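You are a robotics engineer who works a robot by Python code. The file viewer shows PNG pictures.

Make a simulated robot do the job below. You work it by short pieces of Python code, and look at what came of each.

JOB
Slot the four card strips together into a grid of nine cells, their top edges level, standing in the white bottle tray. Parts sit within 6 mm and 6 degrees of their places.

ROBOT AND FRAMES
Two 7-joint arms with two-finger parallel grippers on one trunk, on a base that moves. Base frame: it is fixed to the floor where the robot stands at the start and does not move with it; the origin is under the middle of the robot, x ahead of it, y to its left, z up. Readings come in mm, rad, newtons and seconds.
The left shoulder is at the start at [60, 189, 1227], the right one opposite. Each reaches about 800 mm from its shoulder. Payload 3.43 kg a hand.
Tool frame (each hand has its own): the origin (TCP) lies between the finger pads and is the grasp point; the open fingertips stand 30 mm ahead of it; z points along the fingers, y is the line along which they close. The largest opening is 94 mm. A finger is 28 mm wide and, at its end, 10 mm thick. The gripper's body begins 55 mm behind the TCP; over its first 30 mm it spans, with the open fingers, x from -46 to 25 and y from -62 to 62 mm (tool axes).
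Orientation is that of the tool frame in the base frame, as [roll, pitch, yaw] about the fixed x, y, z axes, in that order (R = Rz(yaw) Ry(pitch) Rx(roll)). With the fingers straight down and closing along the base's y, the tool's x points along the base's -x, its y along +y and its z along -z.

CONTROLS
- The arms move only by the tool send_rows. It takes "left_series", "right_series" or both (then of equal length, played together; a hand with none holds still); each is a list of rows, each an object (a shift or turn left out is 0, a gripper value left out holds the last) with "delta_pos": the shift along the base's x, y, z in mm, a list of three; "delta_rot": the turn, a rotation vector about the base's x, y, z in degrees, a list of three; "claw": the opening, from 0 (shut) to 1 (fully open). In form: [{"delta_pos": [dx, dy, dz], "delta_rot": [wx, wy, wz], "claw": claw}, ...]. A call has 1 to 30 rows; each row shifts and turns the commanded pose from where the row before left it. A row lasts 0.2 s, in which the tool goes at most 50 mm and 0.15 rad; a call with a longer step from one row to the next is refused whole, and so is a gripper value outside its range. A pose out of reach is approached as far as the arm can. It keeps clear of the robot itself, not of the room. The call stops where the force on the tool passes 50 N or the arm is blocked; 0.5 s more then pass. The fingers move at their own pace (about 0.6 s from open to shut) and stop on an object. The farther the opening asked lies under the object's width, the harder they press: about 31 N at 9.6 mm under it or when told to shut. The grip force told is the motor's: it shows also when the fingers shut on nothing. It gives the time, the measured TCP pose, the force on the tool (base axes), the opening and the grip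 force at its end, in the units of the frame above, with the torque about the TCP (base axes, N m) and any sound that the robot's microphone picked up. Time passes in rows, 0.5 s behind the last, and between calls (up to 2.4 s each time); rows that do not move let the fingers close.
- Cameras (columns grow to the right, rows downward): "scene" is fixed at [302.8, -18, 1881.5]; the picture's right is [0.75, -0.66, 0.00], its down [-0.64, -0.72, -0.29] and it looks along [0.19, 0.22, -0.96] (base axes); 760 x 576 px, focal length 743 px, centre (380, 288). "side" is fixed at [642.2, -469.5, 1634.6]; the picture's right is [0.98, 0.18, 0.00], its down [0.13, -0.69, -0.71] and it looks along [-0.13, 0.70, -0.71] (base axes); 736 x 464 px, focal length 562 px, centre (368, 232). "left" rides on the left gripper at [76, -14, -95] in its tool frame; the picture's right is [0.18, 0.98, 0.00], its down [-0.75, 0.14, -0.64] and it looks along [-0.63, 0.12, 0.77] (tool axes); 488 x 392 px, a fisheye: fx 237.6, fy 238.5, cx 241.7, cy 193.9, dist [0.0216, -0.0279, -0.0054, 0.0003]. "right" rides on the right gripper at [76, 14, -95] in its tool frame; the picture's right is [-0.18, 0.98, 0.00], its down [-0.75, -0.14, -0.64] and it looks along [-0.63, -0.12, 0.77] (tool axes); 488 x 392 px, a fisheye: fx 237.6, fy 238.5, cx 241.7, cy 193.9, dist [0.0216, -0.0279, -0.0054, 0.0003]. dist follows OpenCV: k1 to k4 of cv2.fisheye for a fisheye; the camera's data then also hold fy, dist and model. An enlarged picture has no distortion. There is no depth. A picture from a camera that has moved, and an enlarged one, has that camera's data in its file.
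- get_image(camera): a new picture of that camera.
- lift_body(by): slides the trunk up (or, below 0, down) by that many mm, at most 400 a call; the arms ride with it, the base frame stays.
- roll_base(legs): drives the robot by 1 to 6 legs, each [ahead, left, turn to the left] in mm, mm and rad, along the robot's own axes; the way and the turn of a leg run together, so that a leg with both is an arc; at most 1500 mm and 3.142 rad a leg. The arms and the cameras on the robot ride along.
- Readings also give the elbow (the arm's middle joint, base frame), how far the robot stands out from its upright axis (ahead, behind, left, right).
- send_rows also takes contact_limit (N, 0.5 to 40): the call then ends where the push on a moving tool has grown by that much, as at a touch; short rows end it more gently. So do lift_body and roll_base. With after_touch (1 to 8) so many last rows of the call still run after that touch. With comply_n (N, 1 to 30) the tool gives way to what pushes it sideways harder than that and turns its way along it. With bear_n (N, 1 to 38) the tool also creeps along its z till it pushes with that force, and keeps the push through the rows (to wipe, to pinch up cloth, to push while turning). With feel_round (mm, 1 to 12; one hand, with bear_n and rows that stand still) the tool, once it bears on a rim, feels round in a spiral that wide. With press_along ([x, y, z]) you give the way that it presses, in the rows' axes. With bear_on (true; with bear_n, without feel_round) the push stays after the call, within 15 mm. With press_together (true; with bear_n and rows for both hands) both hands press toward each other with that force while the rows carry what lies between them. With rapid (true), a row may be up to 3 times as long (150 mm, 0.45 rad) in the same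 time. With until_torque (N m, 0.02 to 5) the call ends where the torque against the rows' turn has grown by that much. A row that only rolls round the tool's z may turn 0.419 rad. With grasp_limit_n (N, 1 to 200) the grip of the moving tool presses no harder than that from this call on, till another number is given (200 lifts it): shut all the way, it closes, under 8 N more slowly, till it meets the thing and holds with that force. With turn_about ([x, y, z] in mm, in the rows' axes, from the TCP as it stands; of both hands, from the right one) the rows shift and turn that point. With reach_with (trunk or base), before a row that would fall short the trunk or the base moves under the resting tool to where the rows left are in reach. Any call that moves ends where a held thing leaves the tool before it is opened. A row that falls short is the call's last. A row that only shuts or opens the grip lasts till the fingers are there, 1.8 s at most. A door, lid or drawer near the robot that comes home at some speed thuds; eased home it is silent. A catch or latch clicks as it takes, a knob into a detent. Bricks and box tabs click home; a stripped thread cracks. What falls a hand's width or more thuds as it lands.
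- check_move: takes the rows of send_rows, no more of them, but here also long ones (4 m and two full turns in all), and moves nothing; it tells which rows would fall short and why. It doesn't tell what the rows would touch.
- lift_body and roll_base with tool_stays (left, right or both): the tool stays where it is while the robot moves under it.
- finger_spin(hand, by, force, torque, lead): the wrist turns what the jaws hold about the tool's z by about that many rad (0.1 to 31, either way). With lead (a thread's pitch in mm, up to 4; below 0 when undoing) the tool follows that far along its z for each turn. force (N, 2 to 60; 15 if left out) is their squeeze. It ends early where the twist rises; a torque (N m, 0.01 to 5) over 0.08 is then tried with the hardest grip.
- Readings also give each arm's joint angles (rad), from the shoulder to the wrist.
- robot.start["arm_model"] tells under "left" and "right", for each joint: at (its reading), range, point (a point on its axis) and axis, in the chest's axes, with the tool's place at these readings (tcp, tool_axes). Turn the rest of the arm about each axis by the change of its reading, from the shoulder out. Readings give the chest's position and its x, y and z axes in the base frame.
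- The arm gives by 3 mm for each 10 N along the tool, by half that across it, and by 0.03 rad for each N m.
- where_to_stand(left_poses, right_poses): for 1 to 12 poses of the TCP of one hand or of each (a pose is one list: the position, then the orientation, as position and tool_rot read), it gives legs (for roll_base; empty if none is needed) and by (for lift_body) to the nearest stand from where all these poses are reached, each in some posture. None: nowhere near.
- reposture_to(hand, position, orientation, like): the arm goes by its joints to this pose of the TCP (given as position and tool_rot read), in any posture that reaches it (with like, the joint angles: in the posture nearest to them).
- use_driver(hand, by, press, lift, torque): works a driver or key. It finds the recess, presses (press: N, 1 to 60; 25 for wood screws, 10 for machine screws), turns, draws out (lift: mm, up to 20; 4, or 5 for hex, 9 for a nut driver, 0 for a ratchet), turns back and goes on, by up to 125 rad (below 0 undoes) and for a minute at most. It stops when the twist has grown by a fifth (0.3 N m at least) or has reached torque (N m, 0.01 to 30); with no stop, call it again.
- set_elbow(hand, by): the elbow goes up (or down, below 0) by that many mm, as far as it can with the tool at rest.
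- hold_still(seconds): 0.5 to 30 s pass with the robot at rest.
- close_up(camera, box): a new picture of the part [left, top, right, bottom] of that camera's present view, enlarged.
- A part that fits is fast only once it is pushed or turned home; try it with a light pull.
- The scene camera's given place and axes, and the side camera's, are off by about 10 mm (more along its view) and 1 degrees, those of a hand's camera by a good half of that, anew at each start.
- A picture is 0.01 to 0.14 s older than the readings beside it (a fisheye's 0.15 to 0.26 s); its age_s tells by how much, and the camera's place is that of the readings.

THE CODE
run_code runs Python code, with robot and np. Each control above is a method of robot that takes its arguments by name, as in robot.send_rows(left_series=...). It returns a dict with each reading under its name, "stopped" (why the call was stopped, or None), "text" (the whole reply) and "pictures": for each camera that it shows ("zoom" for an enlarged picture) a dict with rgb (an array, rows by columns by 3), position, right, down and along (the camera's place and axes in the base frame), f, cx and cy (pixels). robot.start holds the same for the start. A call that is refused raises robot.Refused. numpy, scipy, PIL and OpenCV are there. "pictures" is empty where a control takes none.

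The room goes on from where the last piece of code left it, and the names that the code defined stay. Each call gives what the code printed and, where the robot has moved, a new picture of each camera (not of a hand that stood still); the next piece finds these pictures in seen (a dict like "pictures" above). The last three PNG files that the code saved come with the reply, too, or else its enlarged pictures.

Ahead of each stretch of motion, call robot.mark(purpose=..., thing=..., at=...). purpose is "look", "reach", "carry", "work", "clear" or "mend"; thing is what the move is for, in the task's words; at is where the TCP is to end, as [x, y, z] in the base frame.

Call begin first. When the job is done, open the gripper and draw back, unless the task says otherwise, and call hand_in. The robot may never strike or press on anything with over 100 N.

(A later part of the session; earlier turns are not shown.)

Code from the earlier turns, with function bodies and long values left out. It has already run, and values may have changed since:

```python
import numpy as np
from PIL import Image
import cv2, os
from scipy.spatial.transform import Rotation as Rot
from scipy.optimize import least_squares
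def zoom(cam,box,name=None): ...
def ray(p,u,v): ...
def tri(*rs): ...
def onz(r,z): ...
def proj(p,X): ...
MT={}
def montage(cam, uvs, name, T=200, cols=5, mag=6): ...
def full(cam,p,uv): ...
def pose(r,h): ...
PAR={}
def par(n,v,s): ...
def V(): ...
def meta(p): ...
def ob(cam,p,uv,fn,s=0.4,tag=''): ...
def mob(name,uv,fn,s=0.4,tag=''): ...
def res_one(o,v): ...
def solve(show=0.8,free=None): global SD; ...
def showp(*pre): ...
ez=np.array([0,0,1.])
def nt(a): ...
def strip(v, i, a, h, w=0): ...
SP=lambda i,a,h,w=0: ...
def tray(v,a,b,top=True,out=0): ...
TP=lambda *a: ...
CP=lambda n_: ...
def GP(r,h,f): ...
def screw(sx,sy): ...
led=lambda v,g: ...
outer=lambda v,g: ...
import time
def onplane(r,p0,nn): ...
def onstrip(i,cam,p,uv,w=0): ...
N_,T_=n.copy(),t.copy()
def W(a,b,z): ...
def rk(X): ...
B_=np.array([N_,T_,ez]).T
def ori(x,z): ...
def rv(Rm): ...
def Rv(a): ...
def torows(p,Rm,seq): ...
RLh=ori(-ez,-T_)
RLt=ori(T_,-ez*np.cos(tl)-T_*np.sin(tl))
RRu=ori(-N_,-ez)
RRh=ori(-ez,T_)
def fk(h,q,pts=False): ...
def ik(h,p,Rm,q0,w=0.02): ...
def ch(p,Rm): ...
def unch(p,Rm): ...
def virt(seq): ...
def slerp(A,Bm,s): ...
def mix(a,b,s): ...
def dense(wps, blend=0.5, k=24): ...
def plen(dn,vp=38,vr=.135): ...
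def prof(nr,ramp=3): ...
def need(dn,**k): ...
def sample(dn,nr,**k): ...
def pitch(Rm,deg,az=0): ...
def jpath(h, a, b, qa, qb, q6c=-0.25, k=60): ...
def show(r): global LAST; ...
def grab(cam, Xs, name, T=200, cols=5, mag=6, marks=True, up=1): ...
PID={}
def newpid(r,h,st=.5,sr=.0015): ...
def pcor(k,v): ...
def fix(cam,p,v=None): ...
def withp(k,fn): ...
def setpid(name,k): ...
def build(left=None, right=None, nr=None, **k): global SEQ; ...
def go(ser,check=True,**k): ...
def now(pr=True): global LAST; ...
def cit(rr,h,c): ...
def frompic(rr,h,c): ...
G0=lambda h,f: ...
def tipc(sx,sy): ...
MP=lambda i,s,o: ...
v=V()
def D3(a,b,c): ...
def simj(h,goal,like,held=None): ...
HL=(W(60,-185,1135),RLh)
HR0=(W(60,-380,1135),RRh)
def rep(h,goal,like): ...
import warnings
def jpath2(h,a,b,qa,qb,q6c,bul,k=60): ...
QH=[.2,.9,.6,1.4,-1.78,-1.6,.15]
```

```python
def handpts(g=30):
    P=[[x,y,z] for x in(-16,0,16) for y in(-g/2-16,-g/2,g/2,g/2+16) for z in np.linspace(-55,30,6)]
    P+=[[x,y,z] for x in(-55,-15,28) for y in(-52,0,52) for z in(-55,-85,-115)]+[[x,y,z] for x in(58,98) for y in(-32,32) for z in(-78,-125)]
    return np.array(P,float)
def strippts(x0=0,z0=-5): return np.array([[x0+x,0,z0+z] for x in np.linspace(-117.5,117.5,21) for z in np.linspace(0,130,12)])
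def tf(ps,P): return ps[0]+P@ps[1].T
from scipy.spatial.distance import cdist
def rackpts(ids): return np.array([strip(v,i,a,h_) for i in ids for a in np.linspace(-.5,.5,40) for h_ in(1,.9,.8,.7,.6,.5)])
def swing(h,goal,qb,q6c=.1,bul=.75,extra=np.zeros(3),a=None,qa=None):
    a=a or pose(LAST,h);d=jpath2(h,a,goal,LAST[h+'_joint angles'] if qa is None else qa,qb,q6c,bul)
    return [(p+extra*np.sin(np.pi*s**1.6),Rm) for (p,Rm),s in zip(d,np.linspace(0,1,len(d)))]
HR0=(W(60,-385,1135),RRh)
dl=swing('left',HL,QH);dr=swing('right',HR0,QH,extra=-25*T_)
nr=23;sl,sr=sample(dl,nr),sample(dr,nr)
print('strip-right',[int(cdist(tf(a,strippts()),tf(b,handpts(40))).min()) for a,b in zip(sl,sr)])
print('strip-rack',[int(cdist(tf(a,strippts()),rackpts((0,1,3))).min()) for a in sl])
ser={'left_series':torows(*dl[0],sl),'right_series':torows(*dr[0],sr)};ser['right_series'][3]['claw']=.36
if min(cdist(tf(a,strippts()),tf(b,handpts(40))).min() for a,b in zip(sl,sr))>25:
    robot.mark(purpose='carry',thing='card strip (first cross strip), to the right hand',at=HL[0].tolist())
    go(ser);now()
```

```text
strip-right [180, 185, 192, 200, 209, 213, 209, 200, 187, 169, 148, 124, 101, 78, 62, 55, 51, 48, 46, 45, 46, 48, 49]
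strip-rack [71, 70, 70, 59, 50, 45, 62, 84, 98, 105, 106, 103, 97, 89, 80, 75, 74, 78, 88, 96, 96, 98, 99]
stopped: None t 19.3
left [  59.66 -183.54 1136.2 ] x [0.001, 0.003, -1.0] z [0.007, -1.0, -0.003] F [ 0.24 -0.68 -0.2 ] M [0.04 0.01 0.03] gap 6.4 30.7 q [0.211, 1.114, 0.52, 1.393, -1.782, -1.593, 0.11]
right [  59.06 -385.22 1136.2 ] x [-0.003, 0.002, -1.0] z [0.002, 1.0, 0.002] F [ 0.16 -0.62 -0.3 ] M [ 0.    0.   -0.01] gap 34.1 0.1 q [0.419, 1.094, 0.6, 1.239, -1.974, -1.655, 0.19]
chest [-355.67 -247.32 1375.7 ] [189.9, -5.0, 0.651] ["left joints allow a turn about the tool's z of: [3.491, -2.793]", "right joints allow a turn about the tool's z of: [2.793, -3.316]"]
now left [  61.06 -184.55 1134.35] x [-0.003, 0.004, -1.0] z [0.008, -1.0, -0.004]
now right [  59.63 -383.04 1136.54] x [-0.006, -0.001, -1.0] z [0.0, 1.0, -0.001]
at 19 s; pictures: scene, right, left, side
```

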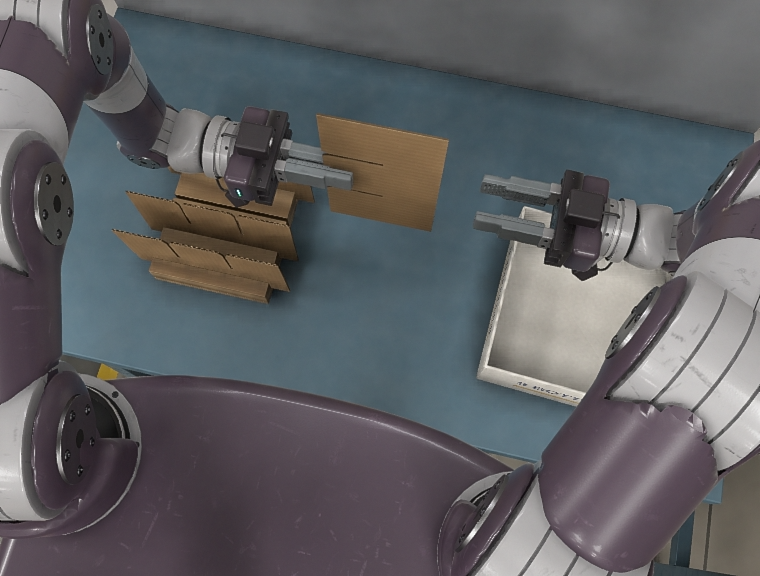

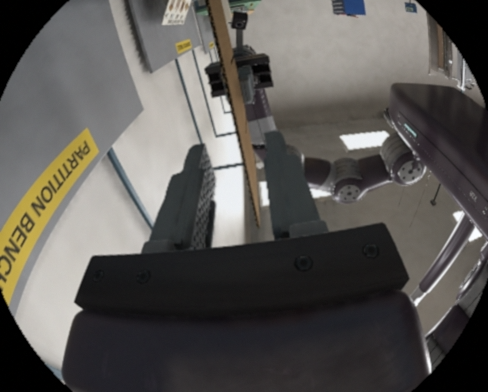

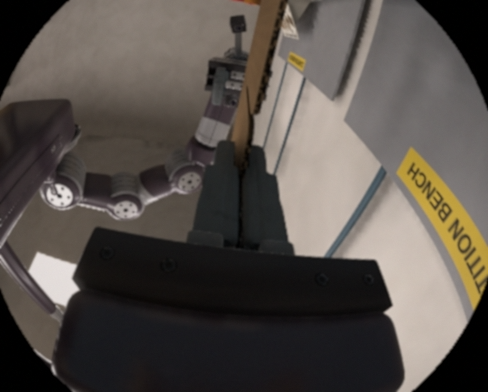

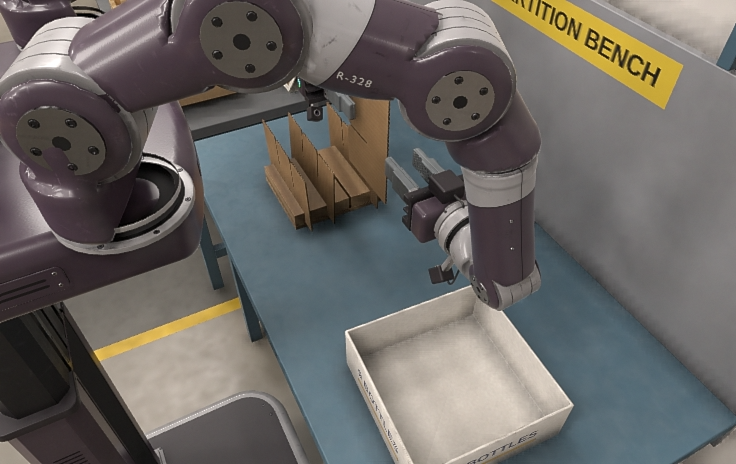

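```python
RD={}
def now(pr=True):
    # mean of the tool reading and the pose got from the hand camera's place
    global LAST
    if '_raw' in LAST: raw=LAST['_raw']
    else: raw=LAST
    LAST=dict(raw);LAST['_raw']=raw;LAST['_cam']=dict(raw)
    for h in('left','right'):
        frompic(LAST['_cam'],h,robot.get_image(camera=h)['pictures'][h])
        p,Rm=mix(pose(raw,h),pose(LAST['_cam'],h),.5)
        LAST[h+'_position']=p;LAST[h+'_tool_rot']=Rot.from_matrix(Rm).as_euler('xyz')
        if pr: print('now',h,rk(p),'x',np.round(B_.T@Rm[:,0],3).tolist(),'z',np.round(B_.T@Rm[:,2],3).tolist(),'cam',rk(pose(LAST['_cam'],h)[0]))
    return LAST
r3=dict(LAST)
pl=pose(r3,'left');C=tf(pl,np.array([[-118.5,0,-4.5],[116.5,0,-4.5],[-118.5,0,125.5],[116.5,0,125.5]]))
grab('scene',list(C)+[GP(r3,'right',tipc(-1,1))(v),GP(r3,'right',tipc(-1,-1))(v),GP(r3,'right',tipc(1,-1))(v),GP(r3,'left',tipc(-1,-1))(v),GP(r3,'left',screw(0,-1))(v),GP(r3,'right',screw(0,1))(v)],'m_s3')
grab('side',[C[1],C[3],GP(r3,'left',screw(0,-1))(v),GP(r3,'right',screw(0,1))(v),GP(r3,'left',led)(v)],'m_d3')
grab('right',list(C)+[GP(r3,'right',tipc(1,1))(v),GP(r3,'right',tipc(1,-1))(v)],'m_r3')
```

```text
at 19 s; pictures: m_s3.png, m_d3.png, m_r3.png
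```

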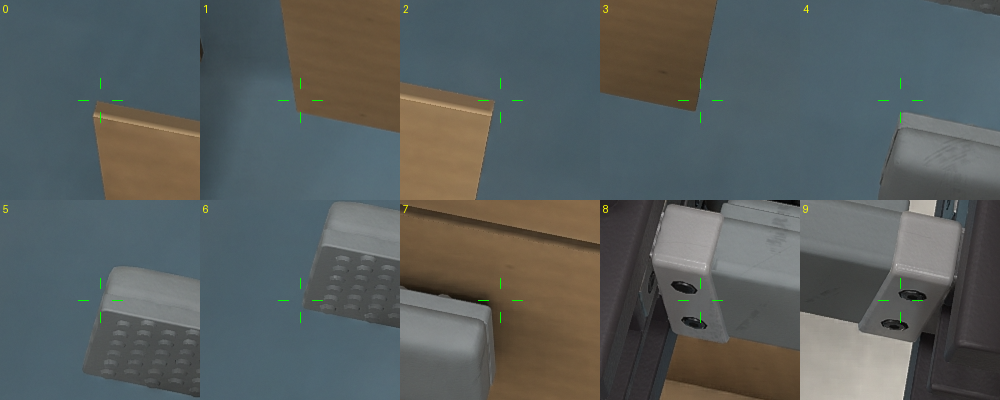

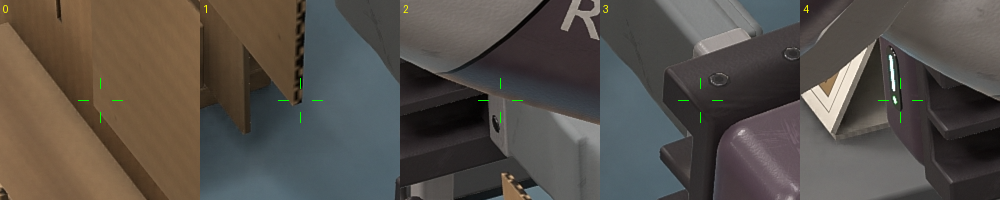

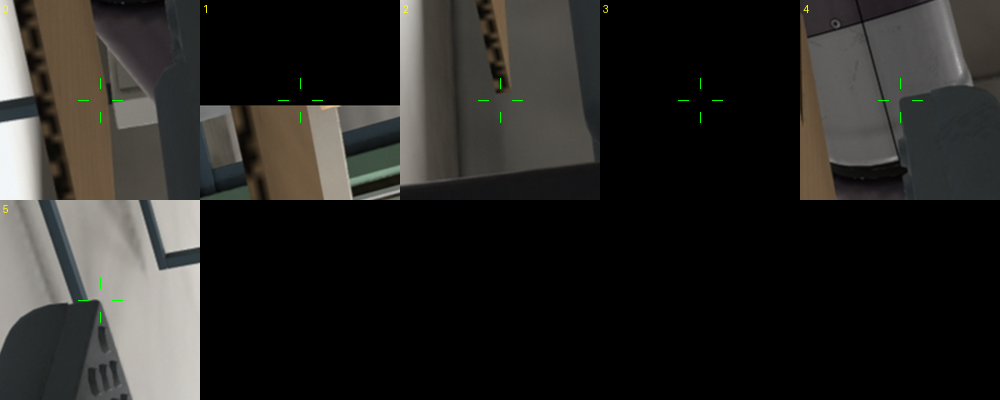

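```python
for k in PID:
    for i in range(3): PAR[f'{k}t{i}'][2]=.9
BODY={}
def newbody(name,ps,st=5,sr=.05):
    BODY[name]=ps
    for i in range(3): par(f'{name}t{i}',0,st);par(f'{name}r{i}',0,sr)
def bpose(name,v):
    dt,dR=pcor(name,v);return BODY[name][0]+dt,dR@BODY[name][1]
def BP(name,a,hh,w=0):
    # strip frame: origin at its middle, x along, y normal, z toward the slotted edge
    def f(v):
        p,Rm=bpose(name,v);return p+Rm@np.array([a,w,hh])
    return f
flip=np.diag([1,-1,-1.])
newbody('U1a',(pl[0]+pl[1]@np.array([-1,0,60.5]),pl[1]@flip))
print(B_.T@BODY['U1a'][1])
kl3,kr3=newpid(r3,'left',.9),newpid(r3,'right',.9);setpid('m_r3',kr3)
mob('m_s3',(95,107),BP('U1a',-117.5,65),.3);mob('m_s3',(297,110),BP('U1a',117.5,65,1.25),.3);mob('m_s3',(493.5,107),BP('U1a',-117.5,-65),.3);mob('m_s3',(696,111),BP('U1a',117.5,-65,1.25),.3)
mob('m_d3',(94,103),BP('U1a',117.5,65,1.25),.5);mob('m_d3',(297,104),BP('U1a',117.5,-65),.3);mob('m_r3',(502,93),BP('U1a',-117.5,-65),.3)
for nm,uv,h,k,f,s in[('m_s3',(903,111),'right',kr3,tipc(-1,1),.5),('m_s3',(101,305),'right',kr3,tipc(-1,-1),.6),('m_s3',(302,307),'right',kr3,tipc(1,-1),.5),('m_s3',(491,307),'left',kl3,tipc(-1,-1),.5),
  ('m_s3',(683.5,288),'left',kl3,screw(-1,-1),.35),('m_s3',(694,323),'left',kl3,screw(1,-1),.35),('m_s3',(912.5,295),'right',kr3,screw(-1,1),.35),('m_s3',(894,325),'right',kr3,screw(1,1),.35),
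  ('m_d3',(496,123),'left',kl3,screw(1,-1),.35),('m_d3',(895,100),'left',kl3,led,.35),('m_r3',(899,98),'right',kr3,tipc(1,1),.4),('m_r3',(99,299),'right',kr3,tipc(1,-1),.4)]:
    mob(nm,uv,withp(k,GP(r3,h,f)),s)
PAR['Ls'][1:]=[235,.1];PAR['Hs'][1:]=[130,.1]
t0=time.time();solve();showp('sc','side','left','right','Ls','Hs','z','psi','t','f','sp','mw','gb');v=V();print(time.time()-t0)
for k in PID: print(k,pcor(k,v)[0],rv(pcor(k,v)[1])*1000)
for i in range(4): print(rk(strip(v,i,0,0)),rk(strip(v,i,0,1)))
print(rk(tray(v,0,0)))
def pp(nm,ps): print(nm,rk(ps[0]),'x',np.round(B_.T@ps[1][:,0],4).tolist(),'z',np.round(B_.T@ps[1][:,2],4).tolist())
def hpose(r,h,k):
    dt,dR=pcor(k,V());p,Rm=pose(r,h);return p+dt,dR@Rm
def rel(a,b): return a[1].T@(b[0]-a[0]),a[1].T@b[1]
U=bpose('U1a',v);pp('U',U);pp('L',hpose(r3,'left',kl3));pp('R',hpose(r3,'right',kr3))
e=rel(hpose(r3,'left',kl3),(U[0],U[1]@flip));print(e[0],rv(e[1])*1000)
```

```text
[[-0.   -1.   -0.01]
 [ 0.   -0.01  1.  ]
 [-1.    0.    0.  ]]
chi2 87.29839061987666 n 236
  res left m_l10 [-1.62  1.33]
  res left m_l14 [ 0.87 -0.16]
  res left m_l20 [-0.89 -0.09]
  res scene outL [-0.13 -0.85]
  res side outR [ 1.04 -1.15]
scenet0=-5.591±1.3; scener0=0.004977±0.0015; scenet1=5.455±1.4; scener1=-0.004646±0.0013; scenet2=-8.597±0.93; scener2=-0.0212±0.0012; sidet0=8.476±1.1; sider0=-0.004173±0.00099; sidet1=4.56±0.99; sider1=0.009584±0.0012; sidet2=13.47±0.99; sider2=0.00852±0.0013; leftt0=1.927±0.37; leftr0=0.00245±0.0022; leftt1=-0.5466±0.48; leftr1=0.005003±0.002; leftt2=-3.222±0.66; leftr2=-0.007318±0.0017; rightt0=1.703±0.34; rightr0=-0.002725±0.0025; rightt1=0.7479±0.52; rightr1=-0.0005432±0.0018; rightt2=0.6534±0.72; rightr2=0.003677±0.0017; Ls=235±0.096; Hs=130±0.098; zb=810.7±0.66; zt=798.9±1.4; psi=0.6435±0.0021; tx=699.2±0.68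; ty=0.1182±0.67; tpsi=0.5898±0.0018; tw=242.7±0.44; tz=890.1±1; fw=13.92±0.14; fz=29.31±0.44; scx=7.507±0.11; scy=16.1±0.22; scz=-49.34±0.47; gb=0.6256±0.16; sp=39.77±0.17; mw=6.2±0.095; 
2.4325594902038574
p0_ [ 0.24 -0.44 -0.1 ] [-0.5  -0.78 -0.46]
p1_ [0.66 0.1  0.1 ] [-0.27  0.16 -0.12]
p2_ [-0.12  0.73  0.62] [-0.13 -0.03  1.21]
p3_ [ 0.16 -0.29 -0.54] [0.46 0.44 0.13]
p4_ [0.14 0.21 0.31] [ 0.61  0.01 -0.49]
p5_ [-0.91  0.06  0.27] [ 0.1  -0.   -0.09]
p6_ [-0.17 -0.44 -0.53] [ 0.01  0.36 -0.37]
[  0.62  -0.13 810.74] [ -3.17  -0.12 940.67]
[ 50.82  -0.22 810.74] [ 55.14  -0.22 940.65]
[100.72  -0.28 810.74] [105.02  -0.29 940.65]
[150.55  -0.48 810.74] [146.27  -0.48 940.65]
[  49.56 -548.    890.07]
U [  61.08 -244.71 1134.82] x [-0.0031, 0.0026, -1.0] z [-0.0055, 1.0, 0.0027]
L [  60.37 -183.95 1134.61] x [-0.0032, 0.0044, -1.0] z [0.0077, -1.0, -0.0044]
R [  59.23 -383.29 1136.01] x [-0.0066, -0.0005, -1.0] z [0.0007, 1.0, -0.0005]
[-0.47  0.24 60.76] [ 2.18 -1.71  0.02]
at 19 s; pictures: none, as the robot has not moved
```

```python
GD=45.  # strip middle lies this far ahead of the right TCP
goal=(U[0]-U[1][:,2]*GD,U[1])
robot.mark(purpose='reach',thing='card strip (first cross strip), plain edge',at=goal[0].tolist())
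ser=build(right=dict(start=hpose(r3,'right',kr3),w=[goal]),vp=26)
ser['right_series']+=[{'claw':0.0}]
go(ser);r4=now()
```

```text
stopped: None t 21.6
left [  59.6  -183.12 1136.2 ] x [0.002, 0.002, -1.0] z [0.007, -1.0, -0.002] F [0.84 0.12 0.  ] M [ 0.01 -0.02 -0.03] gap 6.4 31.0 q [0.211, 1.114, 0.52, 1.393, -1.782, -1.593, 0.108]
right [  60.4  -290.48 1135.1 ] x [0.003, 0.004, -1.0] z [-0.005, 1.0, 0.004] F [-0.08  0.06 -0.4 ] M [-0.01  0.02  0.02] gap 6.4 31.0 q [0.178, 1.056, 0.651, 1.302, -1.744, -1.599, 0.126]
chest [-355.73 -246.9  1375.7 ] [189.9, -5.0, 0.651] ["right joints allow a turn about the tool's z of: [2.967, -3.316]"]
now left [  60.3  -183.65 1135.29] x [-0.0, 0.003, -1.0] z [0.007, -1.0, -0.003] cam [  61.   -184.17 1134.38]
now right [  60.83 -291.02 1134.2 ] x [0.0, 0.003, -1.0] z [-0.006, 1.0, 0.003] cam [  61.26 -291.55 1133.31]
at 22 s; pictures: scene, right, left, side
```

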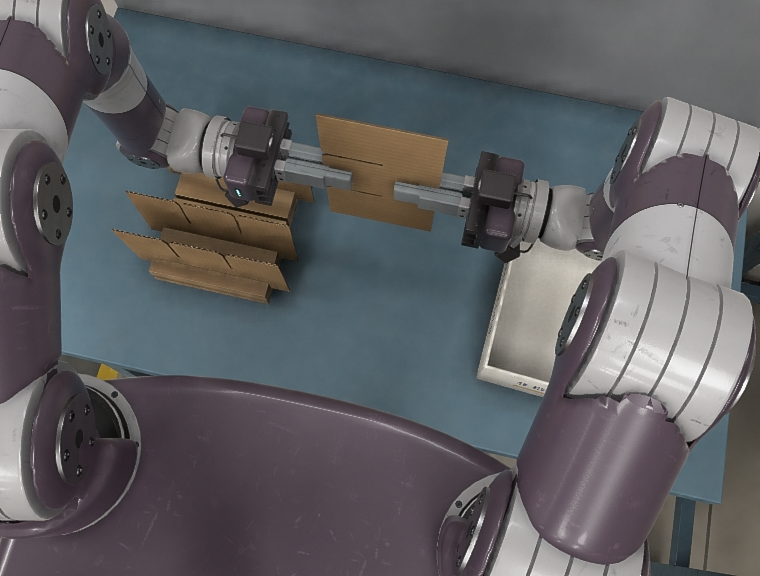

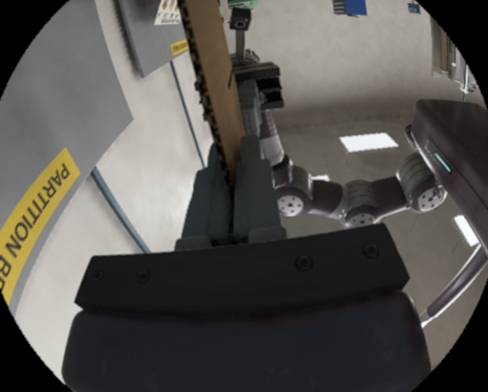

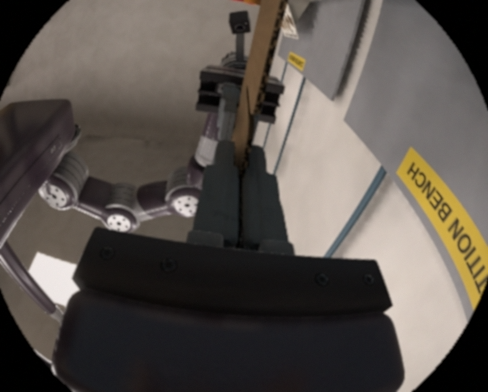

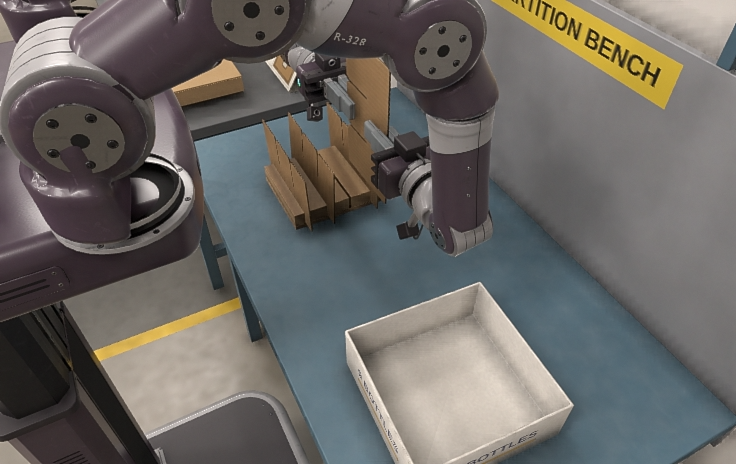

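```python
Cs=[BP('U1a',a,b)(v) for a,b in((-117.5,65),(117.5,65),(-117.5,-65),(117.5,-65))]
grab('scene',Cs+[GP(r4,'right',tipc(-1,1))(v),GP(r4,'right',screw(0,1))(v)],'m_s4',cols=6,T=160)
grab('side',[Cs[1],Cs[3],GP(r4,'right',tipc(-1,1))(v),GP(r4,'right',tipc(1,1))(v),GP(r4,'right',screw(0,1))(v)],'m_d4')
grab('right',[BP('U1a',39.75,-2,-1.25)(v),BP('U1a',39.75,61,-1.25)(v),BP('U1a',117.5,65)(v)],'m_r4',T=330)
def unswing(h,goal,qg,back,q6c=.1,bul=.75,extra=np.zeros(3)):
    a=pose(LAST,h);b=(a[0]-a[1][:,2]*back,a[1])
    d=swing(h,b,LAST[h+'_joint angles'],q6c,bul,extra,a=goal,qa=qg)[::-1]
    return (dense([a,b],k=6) if back else [a])+d[1:]
def smooth(d,it=30):
    # round the corners of a pose path, ends fixed
    Lc=plen(d);d=[mix(d[i-1],d[i],(s-Lc[i-1])/(Lc[i]-Lc[i-1])) for s in np.linspace(0,Lc[-1],100) for i in [int(np.clip(np.searchsorted(Lc,s),1,len(d)-1))]]
    for _ in range(it): d=[d[0]]+[mix(mix(a,c,.5),b,.5) for a,b,c in zip(d,d[1:],d[2:])]+[d[-1]]
    return d
GL2=(W(0.5,92,921),RLt);WR=(W(10,-250,1090),RRu)
def pathL(q6c,bul):
    pre=(GL2[0]+ez*100,RLt);return smooth(unswing('left',pre,[.5,.6,.6,1.6,.6,.4,-1.6],55,q6c,bul)+dense([pre,GL2],k=6)[1:],15)
def pathR(q6c,bul): return unswing('right',WR,[-.5,.4,.6,1.7,0,.4,.5],0,q6c,bul)
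for h,fn in(('left',pathL),('right',pathR)):
  for bul in(.4,.7,1):
    out=[]
    for q6c in(.28,.1,0,-.1,-.25):
        d=fn(q6c,bul);nr=min(30,need(d))
        c=robot.check_move(**{h+'_series':torows(*d[0],sample(d,nr))})['text']
        out.append((q6c,nr,'ok' if 'every row' in c else c[c.find('('):][:28]))
    print(h,bul,out)
print(ik('left',*ch(GL2[0]+ez*100,RLt),np.array([.5,.6,.6,1.6,.6,.4,-1.6])),ik('left',*ch(*GL2),np.array([.5,.9,.5,1.5,-1.8,-.4,0])))
```

```text
left 0.4 [(0.28, 28, 'ok'), (0.1, 30, 'ok'), (0, 30, 'ok'), (-0.1, 30, 'ok'), (-0.25, 30, 'ok')]
left 0.7 [(0.28, 28, 'ok'), (0.1, 30, 'ok'), (0, 30, 'ok'), (-0.1, 30, 'ok'), (-0.25, 30, 'ok')]
left 1 [(0.28, 28, 'ok'), (0.1, 30, 'ok'), (0, 30, 'ok'), (-0.1, 30, 'ok'), (-0.25, 30, 'ok')]
right 0.4 [(0.28, 20, 'ok'), (0.1, 20, 'ok'), (0, 20, 'ok'), (-0.1, 21, 'ok'), (-0.25, 21, 'ok')]
right 0.7 [(0.28, 20, 'ok'), (0.1, 20, 'ok'), (0, 20, 'ok'), (-0.1, 21, 'ok'), (-0.25, 21, 'ok')]
right 1 [(0.28, 20, 'ok'), (0.1, 20, 'ok'), (0, 20, 'ok'), (-0.1, 21, 'ok'), (-0.25, 21, 'ok')]
(array([ 0.6 ,  0.7 ,  0.81,  1.39,  0.52,  0.44, -2.66]), np.float64(0.060341753303191026)) (array([ 0.6 ,  1.25,  0.36,  1.46, -2.35, -0.31,  0.19]), np.float64(0.07135034994341818))
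at 22 s; pictures: scene, side, m_s4.png, m_d4.png, m_r4.png
```

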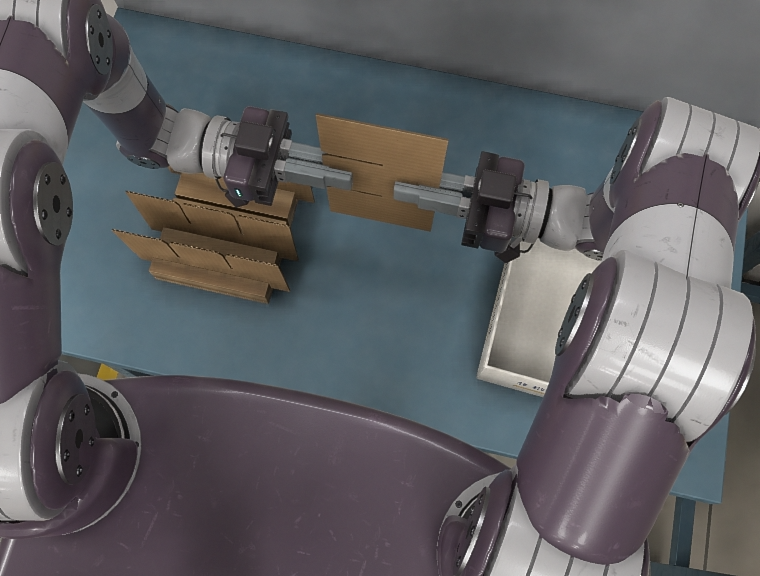

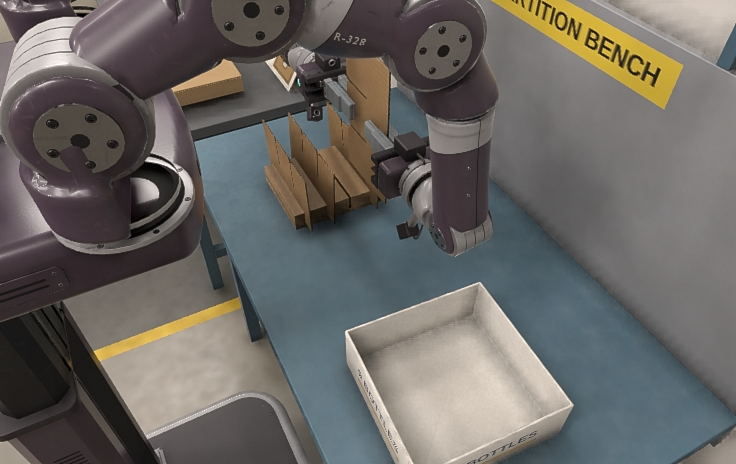

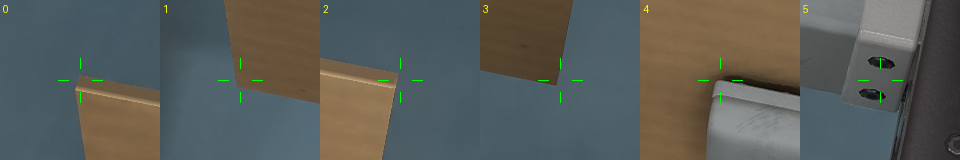

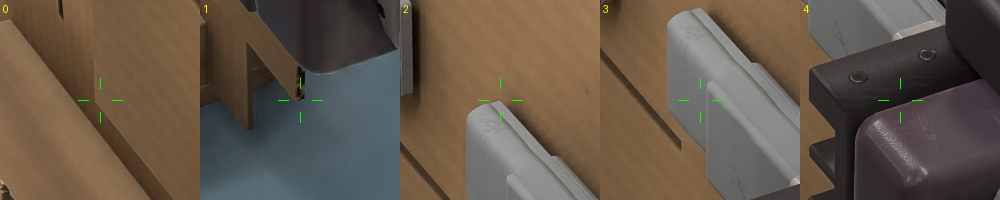

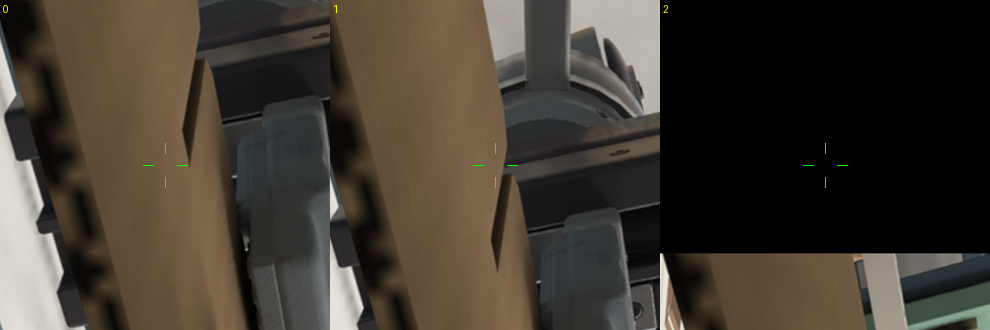

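```python
UinR=(np.array([-.3,0,46.3]),np.eye(3))
def tilt(deg,s): a=np.radians(deg);return ori(s*T_,-ez*np.cos(a)-s*T_*np.sin(a))
Rtr=Rv(ez*(v['tpsi']-v['psi']))
for deg in(0,8,15):
    RL=tilt(deg,1);RR=tilt(deg,-1);GL2=(W(.5,95,921),RL);pre=(GL2[0]+ez*100,RL)
    dl=smooth(unswing('left',pre,[.5,.7,.5,1.6,0,.3,-2.1],55,.1,.7)+dense([pre,GL2],k=6)[1:],15);dr=pathR(.1,.7)
    Lq=sample(dl,18)+[(W(0,95,960),RL),(W(-29,95,960),RL)]+[(W(-29,95,921),RL)]*5+[(W(-29,95,1030),RL),(W(15,-451,1030),Rtr@RL),(W(15,-451,913),Rtr@RL)]
    Rq=sample(dr,18)+[WR,WR,(W(10,-40,1070),RRu),(W(10,-40,950),RRu),(W(10,-40,1010),RRu),(W(50,-95,1010),RR),(W(50,-95,921),RR),(W(50,-95,1030),RR),(W(84,-645,1030),Rtr@RR),(W(84,-645,913),Rtr@RR)]
    print(deg,robot.check_move(left_series=torows(*dl[0],Lq),right_series=torows(*dr[0],Rq))['text'])
    def f(q,ps=ch(W(-29,95,921),RL)):
        a,b=fk('left',q);return np.r_[(a-ps[0])/100,rv(b@ps[1].T)*2,q[2]-.5]
    print(least_squares(f,[.5,1,.5,1.5,0.2,.2,-2.2]).x)
```

```text
0 left hand would fall short: row 27, 28 (row 27: the arm can't take that pose from this posture; short by 248.0 mm and 0.017 rad; no clear posture reaches the last pose from here; it does with the base 100.0 mm ahead and 0.0 to the left; it does with the tool turned by [0.14, -0.209, 0.0] rad about the base axes; with reach_with the robot looks for a place from which the rows are in reach)
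[ 0.52  1.14  0.5   1.6  -0.01 -0.09 -2.08]
8 every row is in reach
[ 0.59  1.15  0.5   1.53  1.24  0.12 -3.41]
15 every row is in reach
[ 0.65  1.17  0.5   1.46  0.88  0.27 -3.1 ]
at 22 s; pictures: scene, side
```

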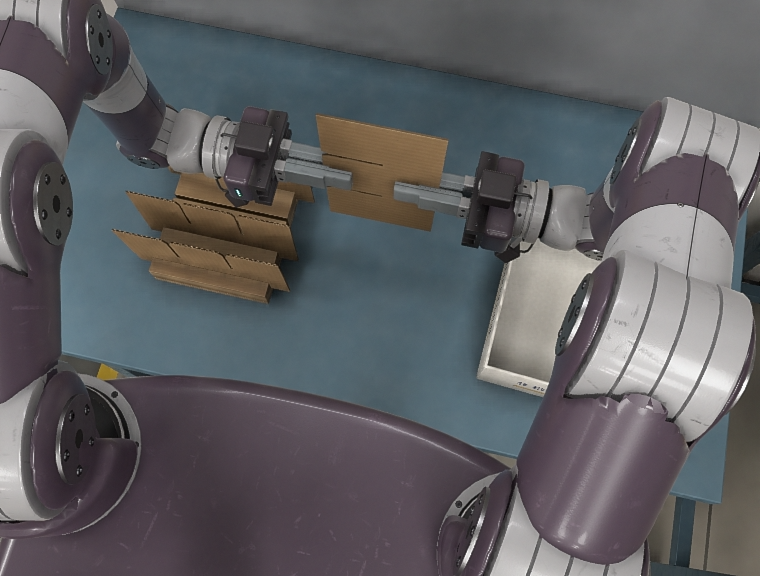

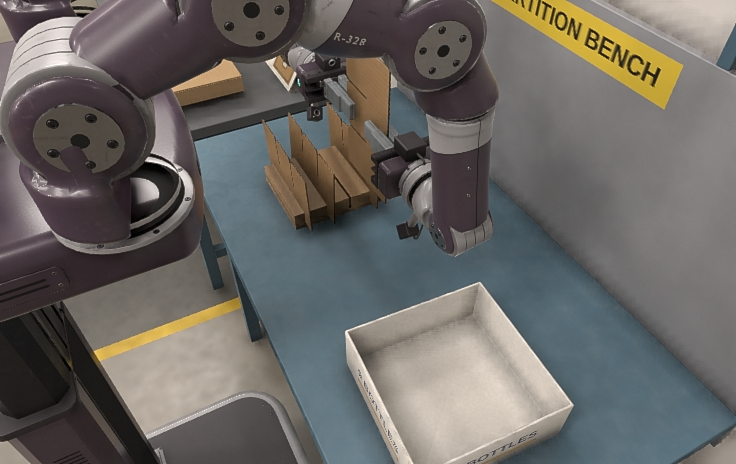

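```python
RL=tilt(15,1);RR=tilt(15,-1);GL2=(W(.8,92,921),RL);pre=(GL2[0]+ez*105,RL)
dl=smooth(unswing('left',pre,[.6,.7,.7,1.5,.5,.45,-2.6],60,.1,.7)+dense([pre,GL2],k=6)[1:],12);dr=pathR(.1,.7)
sl=sample(dl,30);sr=[dr[0]]*5+sample(dr,25)
SU=strippts(0,46.3-65)
c1=[int(cdist(tf(b,SU),tf(a,handpts(30))).min()) for a,b in zip(sl,sr)];print(c1)
c2=[int(cdist(tf(b,SU),rackpts((0,1,3))).min()) for b in sr];print(c2,min(tf(b,SU)[:,2].min() for b in sr))
c3=[int(cdist(tf(a,handpts(30)),rackpts((0,1,3))).min()) for a in sl];print(c3)
for p,Rm in sl[:6]+sl[-8:]: print(rk(p),np.degrees(rv(Rm@RL.T)))
ser={'left_series':torows(*dl[0],sl),'right_series':torows(*dr[0],sr)}
print(max(np.linalg.norm(x['delta_rot']) for x in ser['left_series']),robot.check_move(**ser)['text'])
if min(c1)>9 and min(c2)>30 and min(c3)>8:
    robot.mark(purpose='clear',thing='card strip (first cross strip)',at=rk(dl[8][0]).tolist() and dl[8][0].tolist())
    r=robot.send_rows(left_series=[{'claw':.33}]);show(r)
    robot.mark(purpose='reach',thing='card strip (nearest in the rack)',at=GL2[0].tolist())
    go(ser);r5=now()
```

```text
[14, 15, 21, 29, 32, 39, 46, 53, 61, 73, 90, 111, 136, 159, 181, 205, 230, 256, 282, 305, 321, 323, 322, 319, 315, 308, 300, 300, 302, 303]
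[98, 98, 98, 98, 98, 95, 92, 90, 92, 86, 86, 88, 92, 97, 101, 106, 111, 115, 118, 122, 124, 127, 129, 131, 132, 128, 128, 133, 136, 137] 923.8431700974488
[100, 100, 97, 92, 88, 87, 89, 91, 94, 97, 99, 100, 93, 85, 77, 70, 66, 66, 60, 47, 44, 46, 44, 47, 48, 41, 11, 11, 11, 11]
[  60.32 -174.28 1135.28] [-59.59 -45.22   0.37]
[  60.68 -155.55 1135.13] [-59.32 -45.4    0.43]
[  65.22 -128.77 1133.22] [-56.77 -47.03   0.99]
[  77.68 -116.94 1127.98] [-49.84 -50.96   2.51]
[  90.17 -110.06 1122.69] [-42.63 -54.27   4.05]
[ 102.44 -101.57 1117.37] [-35.16 -56.84   5.63]
[  26.94  113.27 1019.22] [12.43  4.52 21.22]
[  18.42  106.44 1020.29] [ 8.28  3.75 14.88]
[  10.65  100.1  1021.92] [4.61 2.42 8.33]
[   3.02   93.83 1014.49] [1.04 0.61 1.88]
[  0.88  92.06 977.21] [0.04 0.02 0.06]
[  0.8  92.  949.1] [0. 0. 0.]
[  0.8   92.   930.37] [0. 0. 0.]
[  0.8  92.  921. ] [-0.  0.  0.]
7.626630168086801 every row is in reach
stopped: None t 22.2
left [  59.91 -184.36 1134.3 ] x [0.0, 0.001, -1.0] z [0.006, -1.0, -0.001] F [-0.46  0.22  0.1 ] M [-0.04 -0.03  0.01] gap 31.4 0.1 q [0.211, 1.112, 0.522, 1.395, -1.782, -1.593, 0.108]
right [  60.48 -290.54 1135.  ] x [0.004, 0.004, -1.0] z [-0.006, 1.0, 0.004] F [-0.16 -0.38 -0.1 ] M [-0.02  0.03 -0.02] gap 6.4 30.7 q [0.178, 1.056, 0.651, 1.302, -1.744, -1.599, 0.124]
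chest [-355.73 -246.9  1375.7 ] [189.9, -5.0, 0.651] ["left joints allow a turn about the tool's z of: [3.316, -2.967]"]
stopped: None t 29.9
left [  0.44  89.68 919.3 ] x [0.003, 0.964, -0.265] z [-0.003, -0.265, -0.964] F [ 0.64 -0.48  0.4 ] M [ 0.01  0.01 -0.02] gap 31.4 0.0 q [0.583, 1.475, -0.094, 1.744, -2.224, -0.276, 0.059]
right [  11.55 -249.96 1089.6 ] x [-1.0, -0.009, -0.002] z [0.002, 0.004, -1.0] F [ 0.02  0.36 -0.4 ] M [-0.01 -0.02 -0.02] gap 6.4 30.7 q [-0.534, 0.874, 0.007, 2.058, 0.012, 0.195, 0.52]
chest [-353.63 -244.6  1376.4 ] [189.9, -5.0, 0.651] ["left joints allow a turn about the tool's z of: [3.491, -2.967]", "right joints allow a turn about the tool's z of: [2.443, -3.491]"]
now left [  0.07  89.83 919.02] x [0.002, 0.964, -0.264] z [-0.005, -0.264, -0.964] cam [ -0.31  89.98 918.74]
now right [  11.79 -249.68 1089.83] x [-1.0, -0.007, -0.002] z [0.002, 0.004, -1.0] cam [  12.04 -249.41 1090.06]
at 30 s; pictures: scene, right, left, side
```

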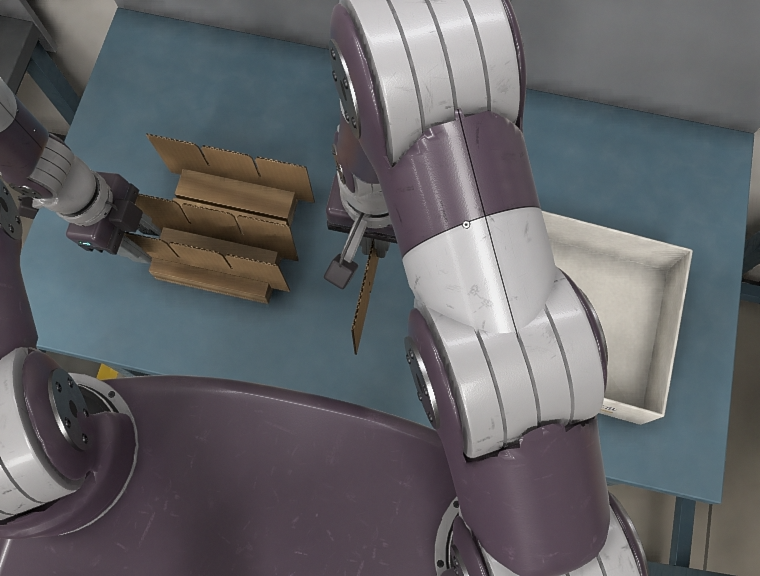

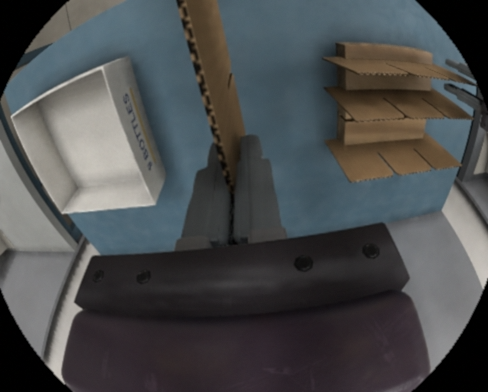

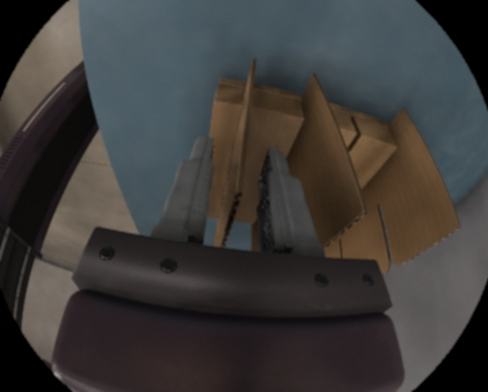

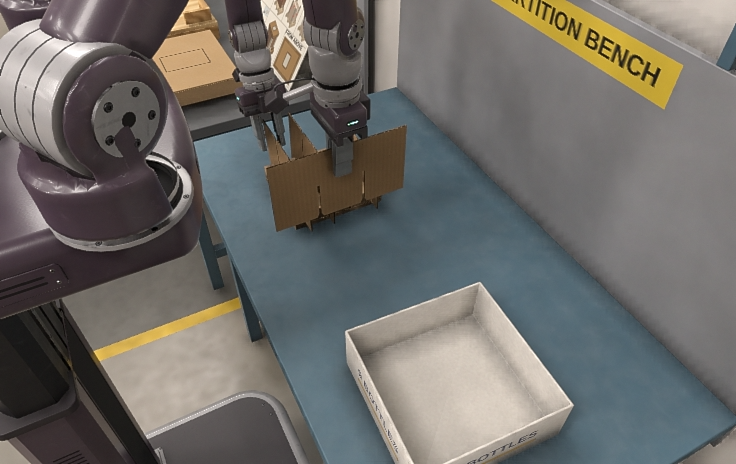

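```python
r=robot.send_rows(left_series=[{'delta_pos':D3(.6,0,0),'delta_rot':[float(a) for a in np.degrees(rv(RL@pose(r5,'left')[1].T))]},{'claw':0.0}]);show(r);r6=now()
assert np.linalg.norm(r['left_force'])<4 and r['left_finger_gap']<8
p,Rm=pose(r6,'left');dn_=-28.8-rk(p)[0]
robot.mark(purpose='carry',thing='card strip (nearest), one cell away from its neighbour',at=(p+dn_*N_).tolist())
ser=build(left=dict(w=[(p+ez*48,Rm),(p+ez*48+(dn_-4)*N_,Rm),(p+dn_*N_,Rm)],blend=[(.25,.5),(.5,.25)]),vp=15)
print([np.round(rk(a[0]),1).tolist() for a in SEQ['left']])
go(ser);r7=now()
```

```text
stopped: None t 30.6
left [ -0.59  90.96 920.2 ] x [0.004, 0.964, -0.265] z [0.003, -0.265, -0.964] F [0.44 0.42 0.5 ] M [ 0.02 -0.02 -0.02] gap 6.5 31.1 q [0.585, 1.47, -0.089, 1.745, -2.194, -0.274, 0.026]
right [  11.45 -249.76 1089.6 ] x [-1.0, -0.009, -0.002] z [0.002, 0.004, -1.0] F [-0.06 -0.58  0.2 ] M [ 0.01 -0.01 -0.01] gap 6.4 30.8 q [-0.534, 0.874, 0.007, 2.056, 0.01, 0.195, 0.522]
chest [-353.64 -244.46 1376.4 ] [189.9, -5.0, 0.651] ["left joints allow a turn about the tool's z of: [3.491, -2.967]"]
now left [  0.42  90.97 918.84] x [0.003, 0.965, -0.263] z [0.003, -0.263, -0.965] cam [  1.43  90.98 917.47]
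now right [  11.66 -249.45 1089.84] x [-1.0, -0.008, -0.002] z [0.002, 0.003, -1.0] cam [  11.88 -249.15 1090.08]
[[0.4, 91.0, 922.5], [0.4, 91.0, 929.9], [0.4, 91.0, 941.0], [0.4, 91.0, 955.8], [-8.7, 91.0, 966.0], [-23.4, 91.0, 966.1], [-31.8, 91.0, 955.7], [-30.6, 91.0, 940.9], [-29.7, 91.0, 929.9], [-29.1, 91.0, 922.5], [-28.8, 91.0, 918.8]]
stopped: None t 33.3
left [-28.51  91.45 922.1 ] x [0.004, 0.964, -0.265] z [0.003, -0.265, -0.964] F [-0.2 -0.1 -0.9] M [ 0.03  0.02 -0.03] gap 6.5 30.9 q [0.637, 1.408, 0.017, 1.782, -1.974, -0.232, -0.255]
right [  11.59 -249.74 1089.6 ] x [-1.0, -0.009, -0.002] z [0.002, 0.004, -1.0] F [ 0.54 -0.28  0.  ] M [ 0.01  0.   -0.01] gap 6.4 31.4 q [-0.534, 0.874, 0.007, 2.056, 0.012, 0.197, 0.52]
chest [-353.58 -244.38 1376.4 ] [189.9, -5.0, 0.651] ["left joints allow a turn about the tool's z of: [3.491, -3.316]"]
now left [-28.89  91.47 921.39] x [0.004, 0.965, -0.264] z [0.003, -0.264, -0.965] cam [-29.26  91.49 920.69]
now right [  11.83 -249.46 1089.83] x [-1.0, -0.008, -0.002] z [0.002, 0.003, -1.0] cam [  12.07 -249.19 1090.06]
at 33 s; pictures: scene, left, side
```

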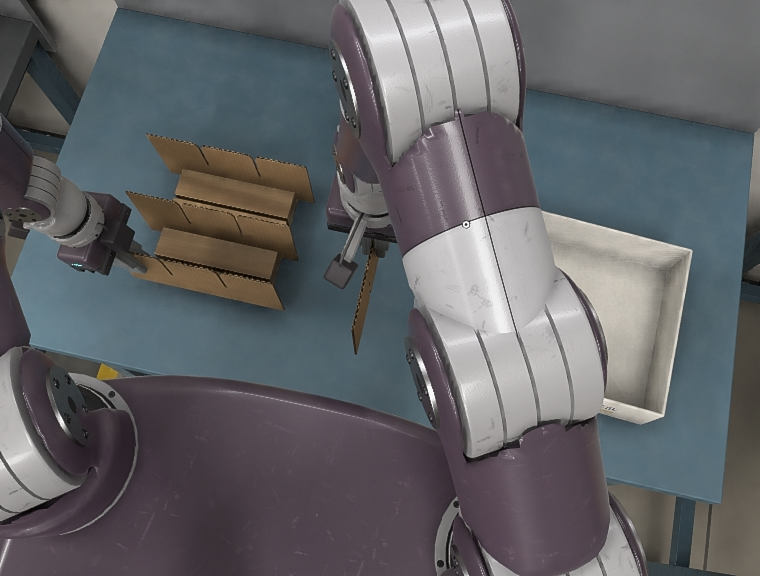

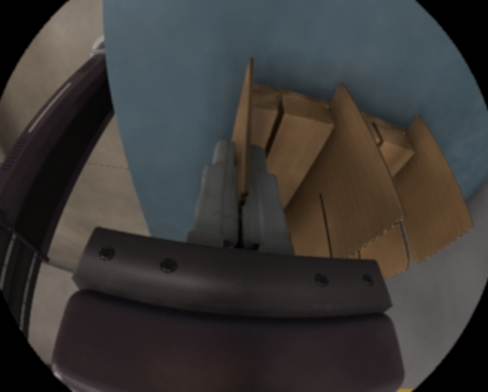

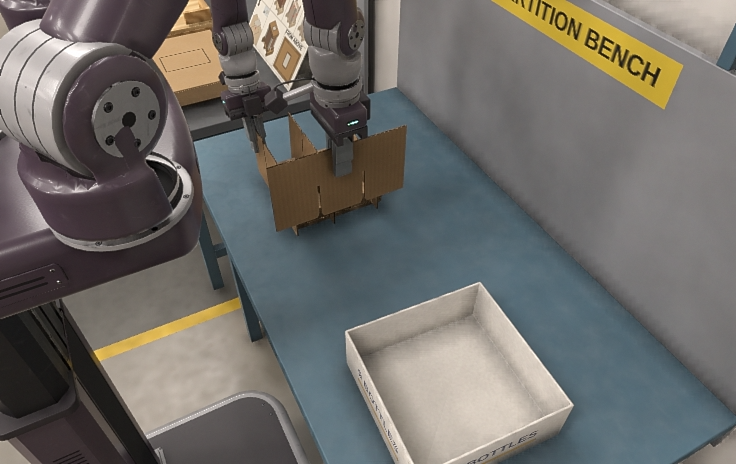

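```python
RS=ori(T_,ez)   # upright strip: x along +t, y = -n, z up
newbody('L2a',(W(-28.8,0,877),RS));pr=pose(r7,'right');newbody('U1b',(tf(pr,UinR[0]),pr[1]));v=V()
FL=[(-117.5,65,0),(-117.5,-65,0),(-45.95,65,0),(-33.55,65,0),(33.55,65,0),(45.95,65,0),(117.5,-65,1.25)]
FU=[(117.5,-65,0),(117.5,65,0),(-117.5,-65,0),(-117.5,65,-1.25),(39.75,-2,-1.25),(-39.75,-2,-1.25)]
grab('scene',[BP('L2a',*f)(v) for f in FL]+[strip(v,1,-.5,1)]+[BP('U1b',*f)(v) for f in FU[:2]],'m_s5')
grab('side',[BP('U1b',*f)(v) for f in FU]+[GP(r7,'right',screw(0,-1))(v),GP(r7,'right',led)(v),BP('L2a',-117.5,-65)(v),GP(r7,'left',led)(v)],'m_d5')
grab('left',[BP('L2a',-117.5,-65)(v),BP('L2a',117.5,-65)(v),BP('L2a',117.5,65)(v),strip(v,1,.5,1),strip(v,1,.5,0)],'m_l5')
grab('right',[BP('L2a',-117.5,65)(v),BP('L2a',-117.5,-65)(v),strip(v,1,-.5,1),strip(v,1,-.5,0),strip(v,3,-.5,1)],'m_r5')
def stack(names,out):
    ims=[MT[a][4] for a in names];w=max(i.shape[1] for i in ims)
    for a in names: os.remove(a+'.png')
    Image.fromarray(np.vstack([np.pad(i,((0,0),(0,w-i.shape[1]),(0,0))) for i in ims])).save(out+'.png')
stack(['m_l5','m_r5'],'lr5')
```

```text
at 33 s; pictures: m_s5.png, m_d5.png, lr5.png
```

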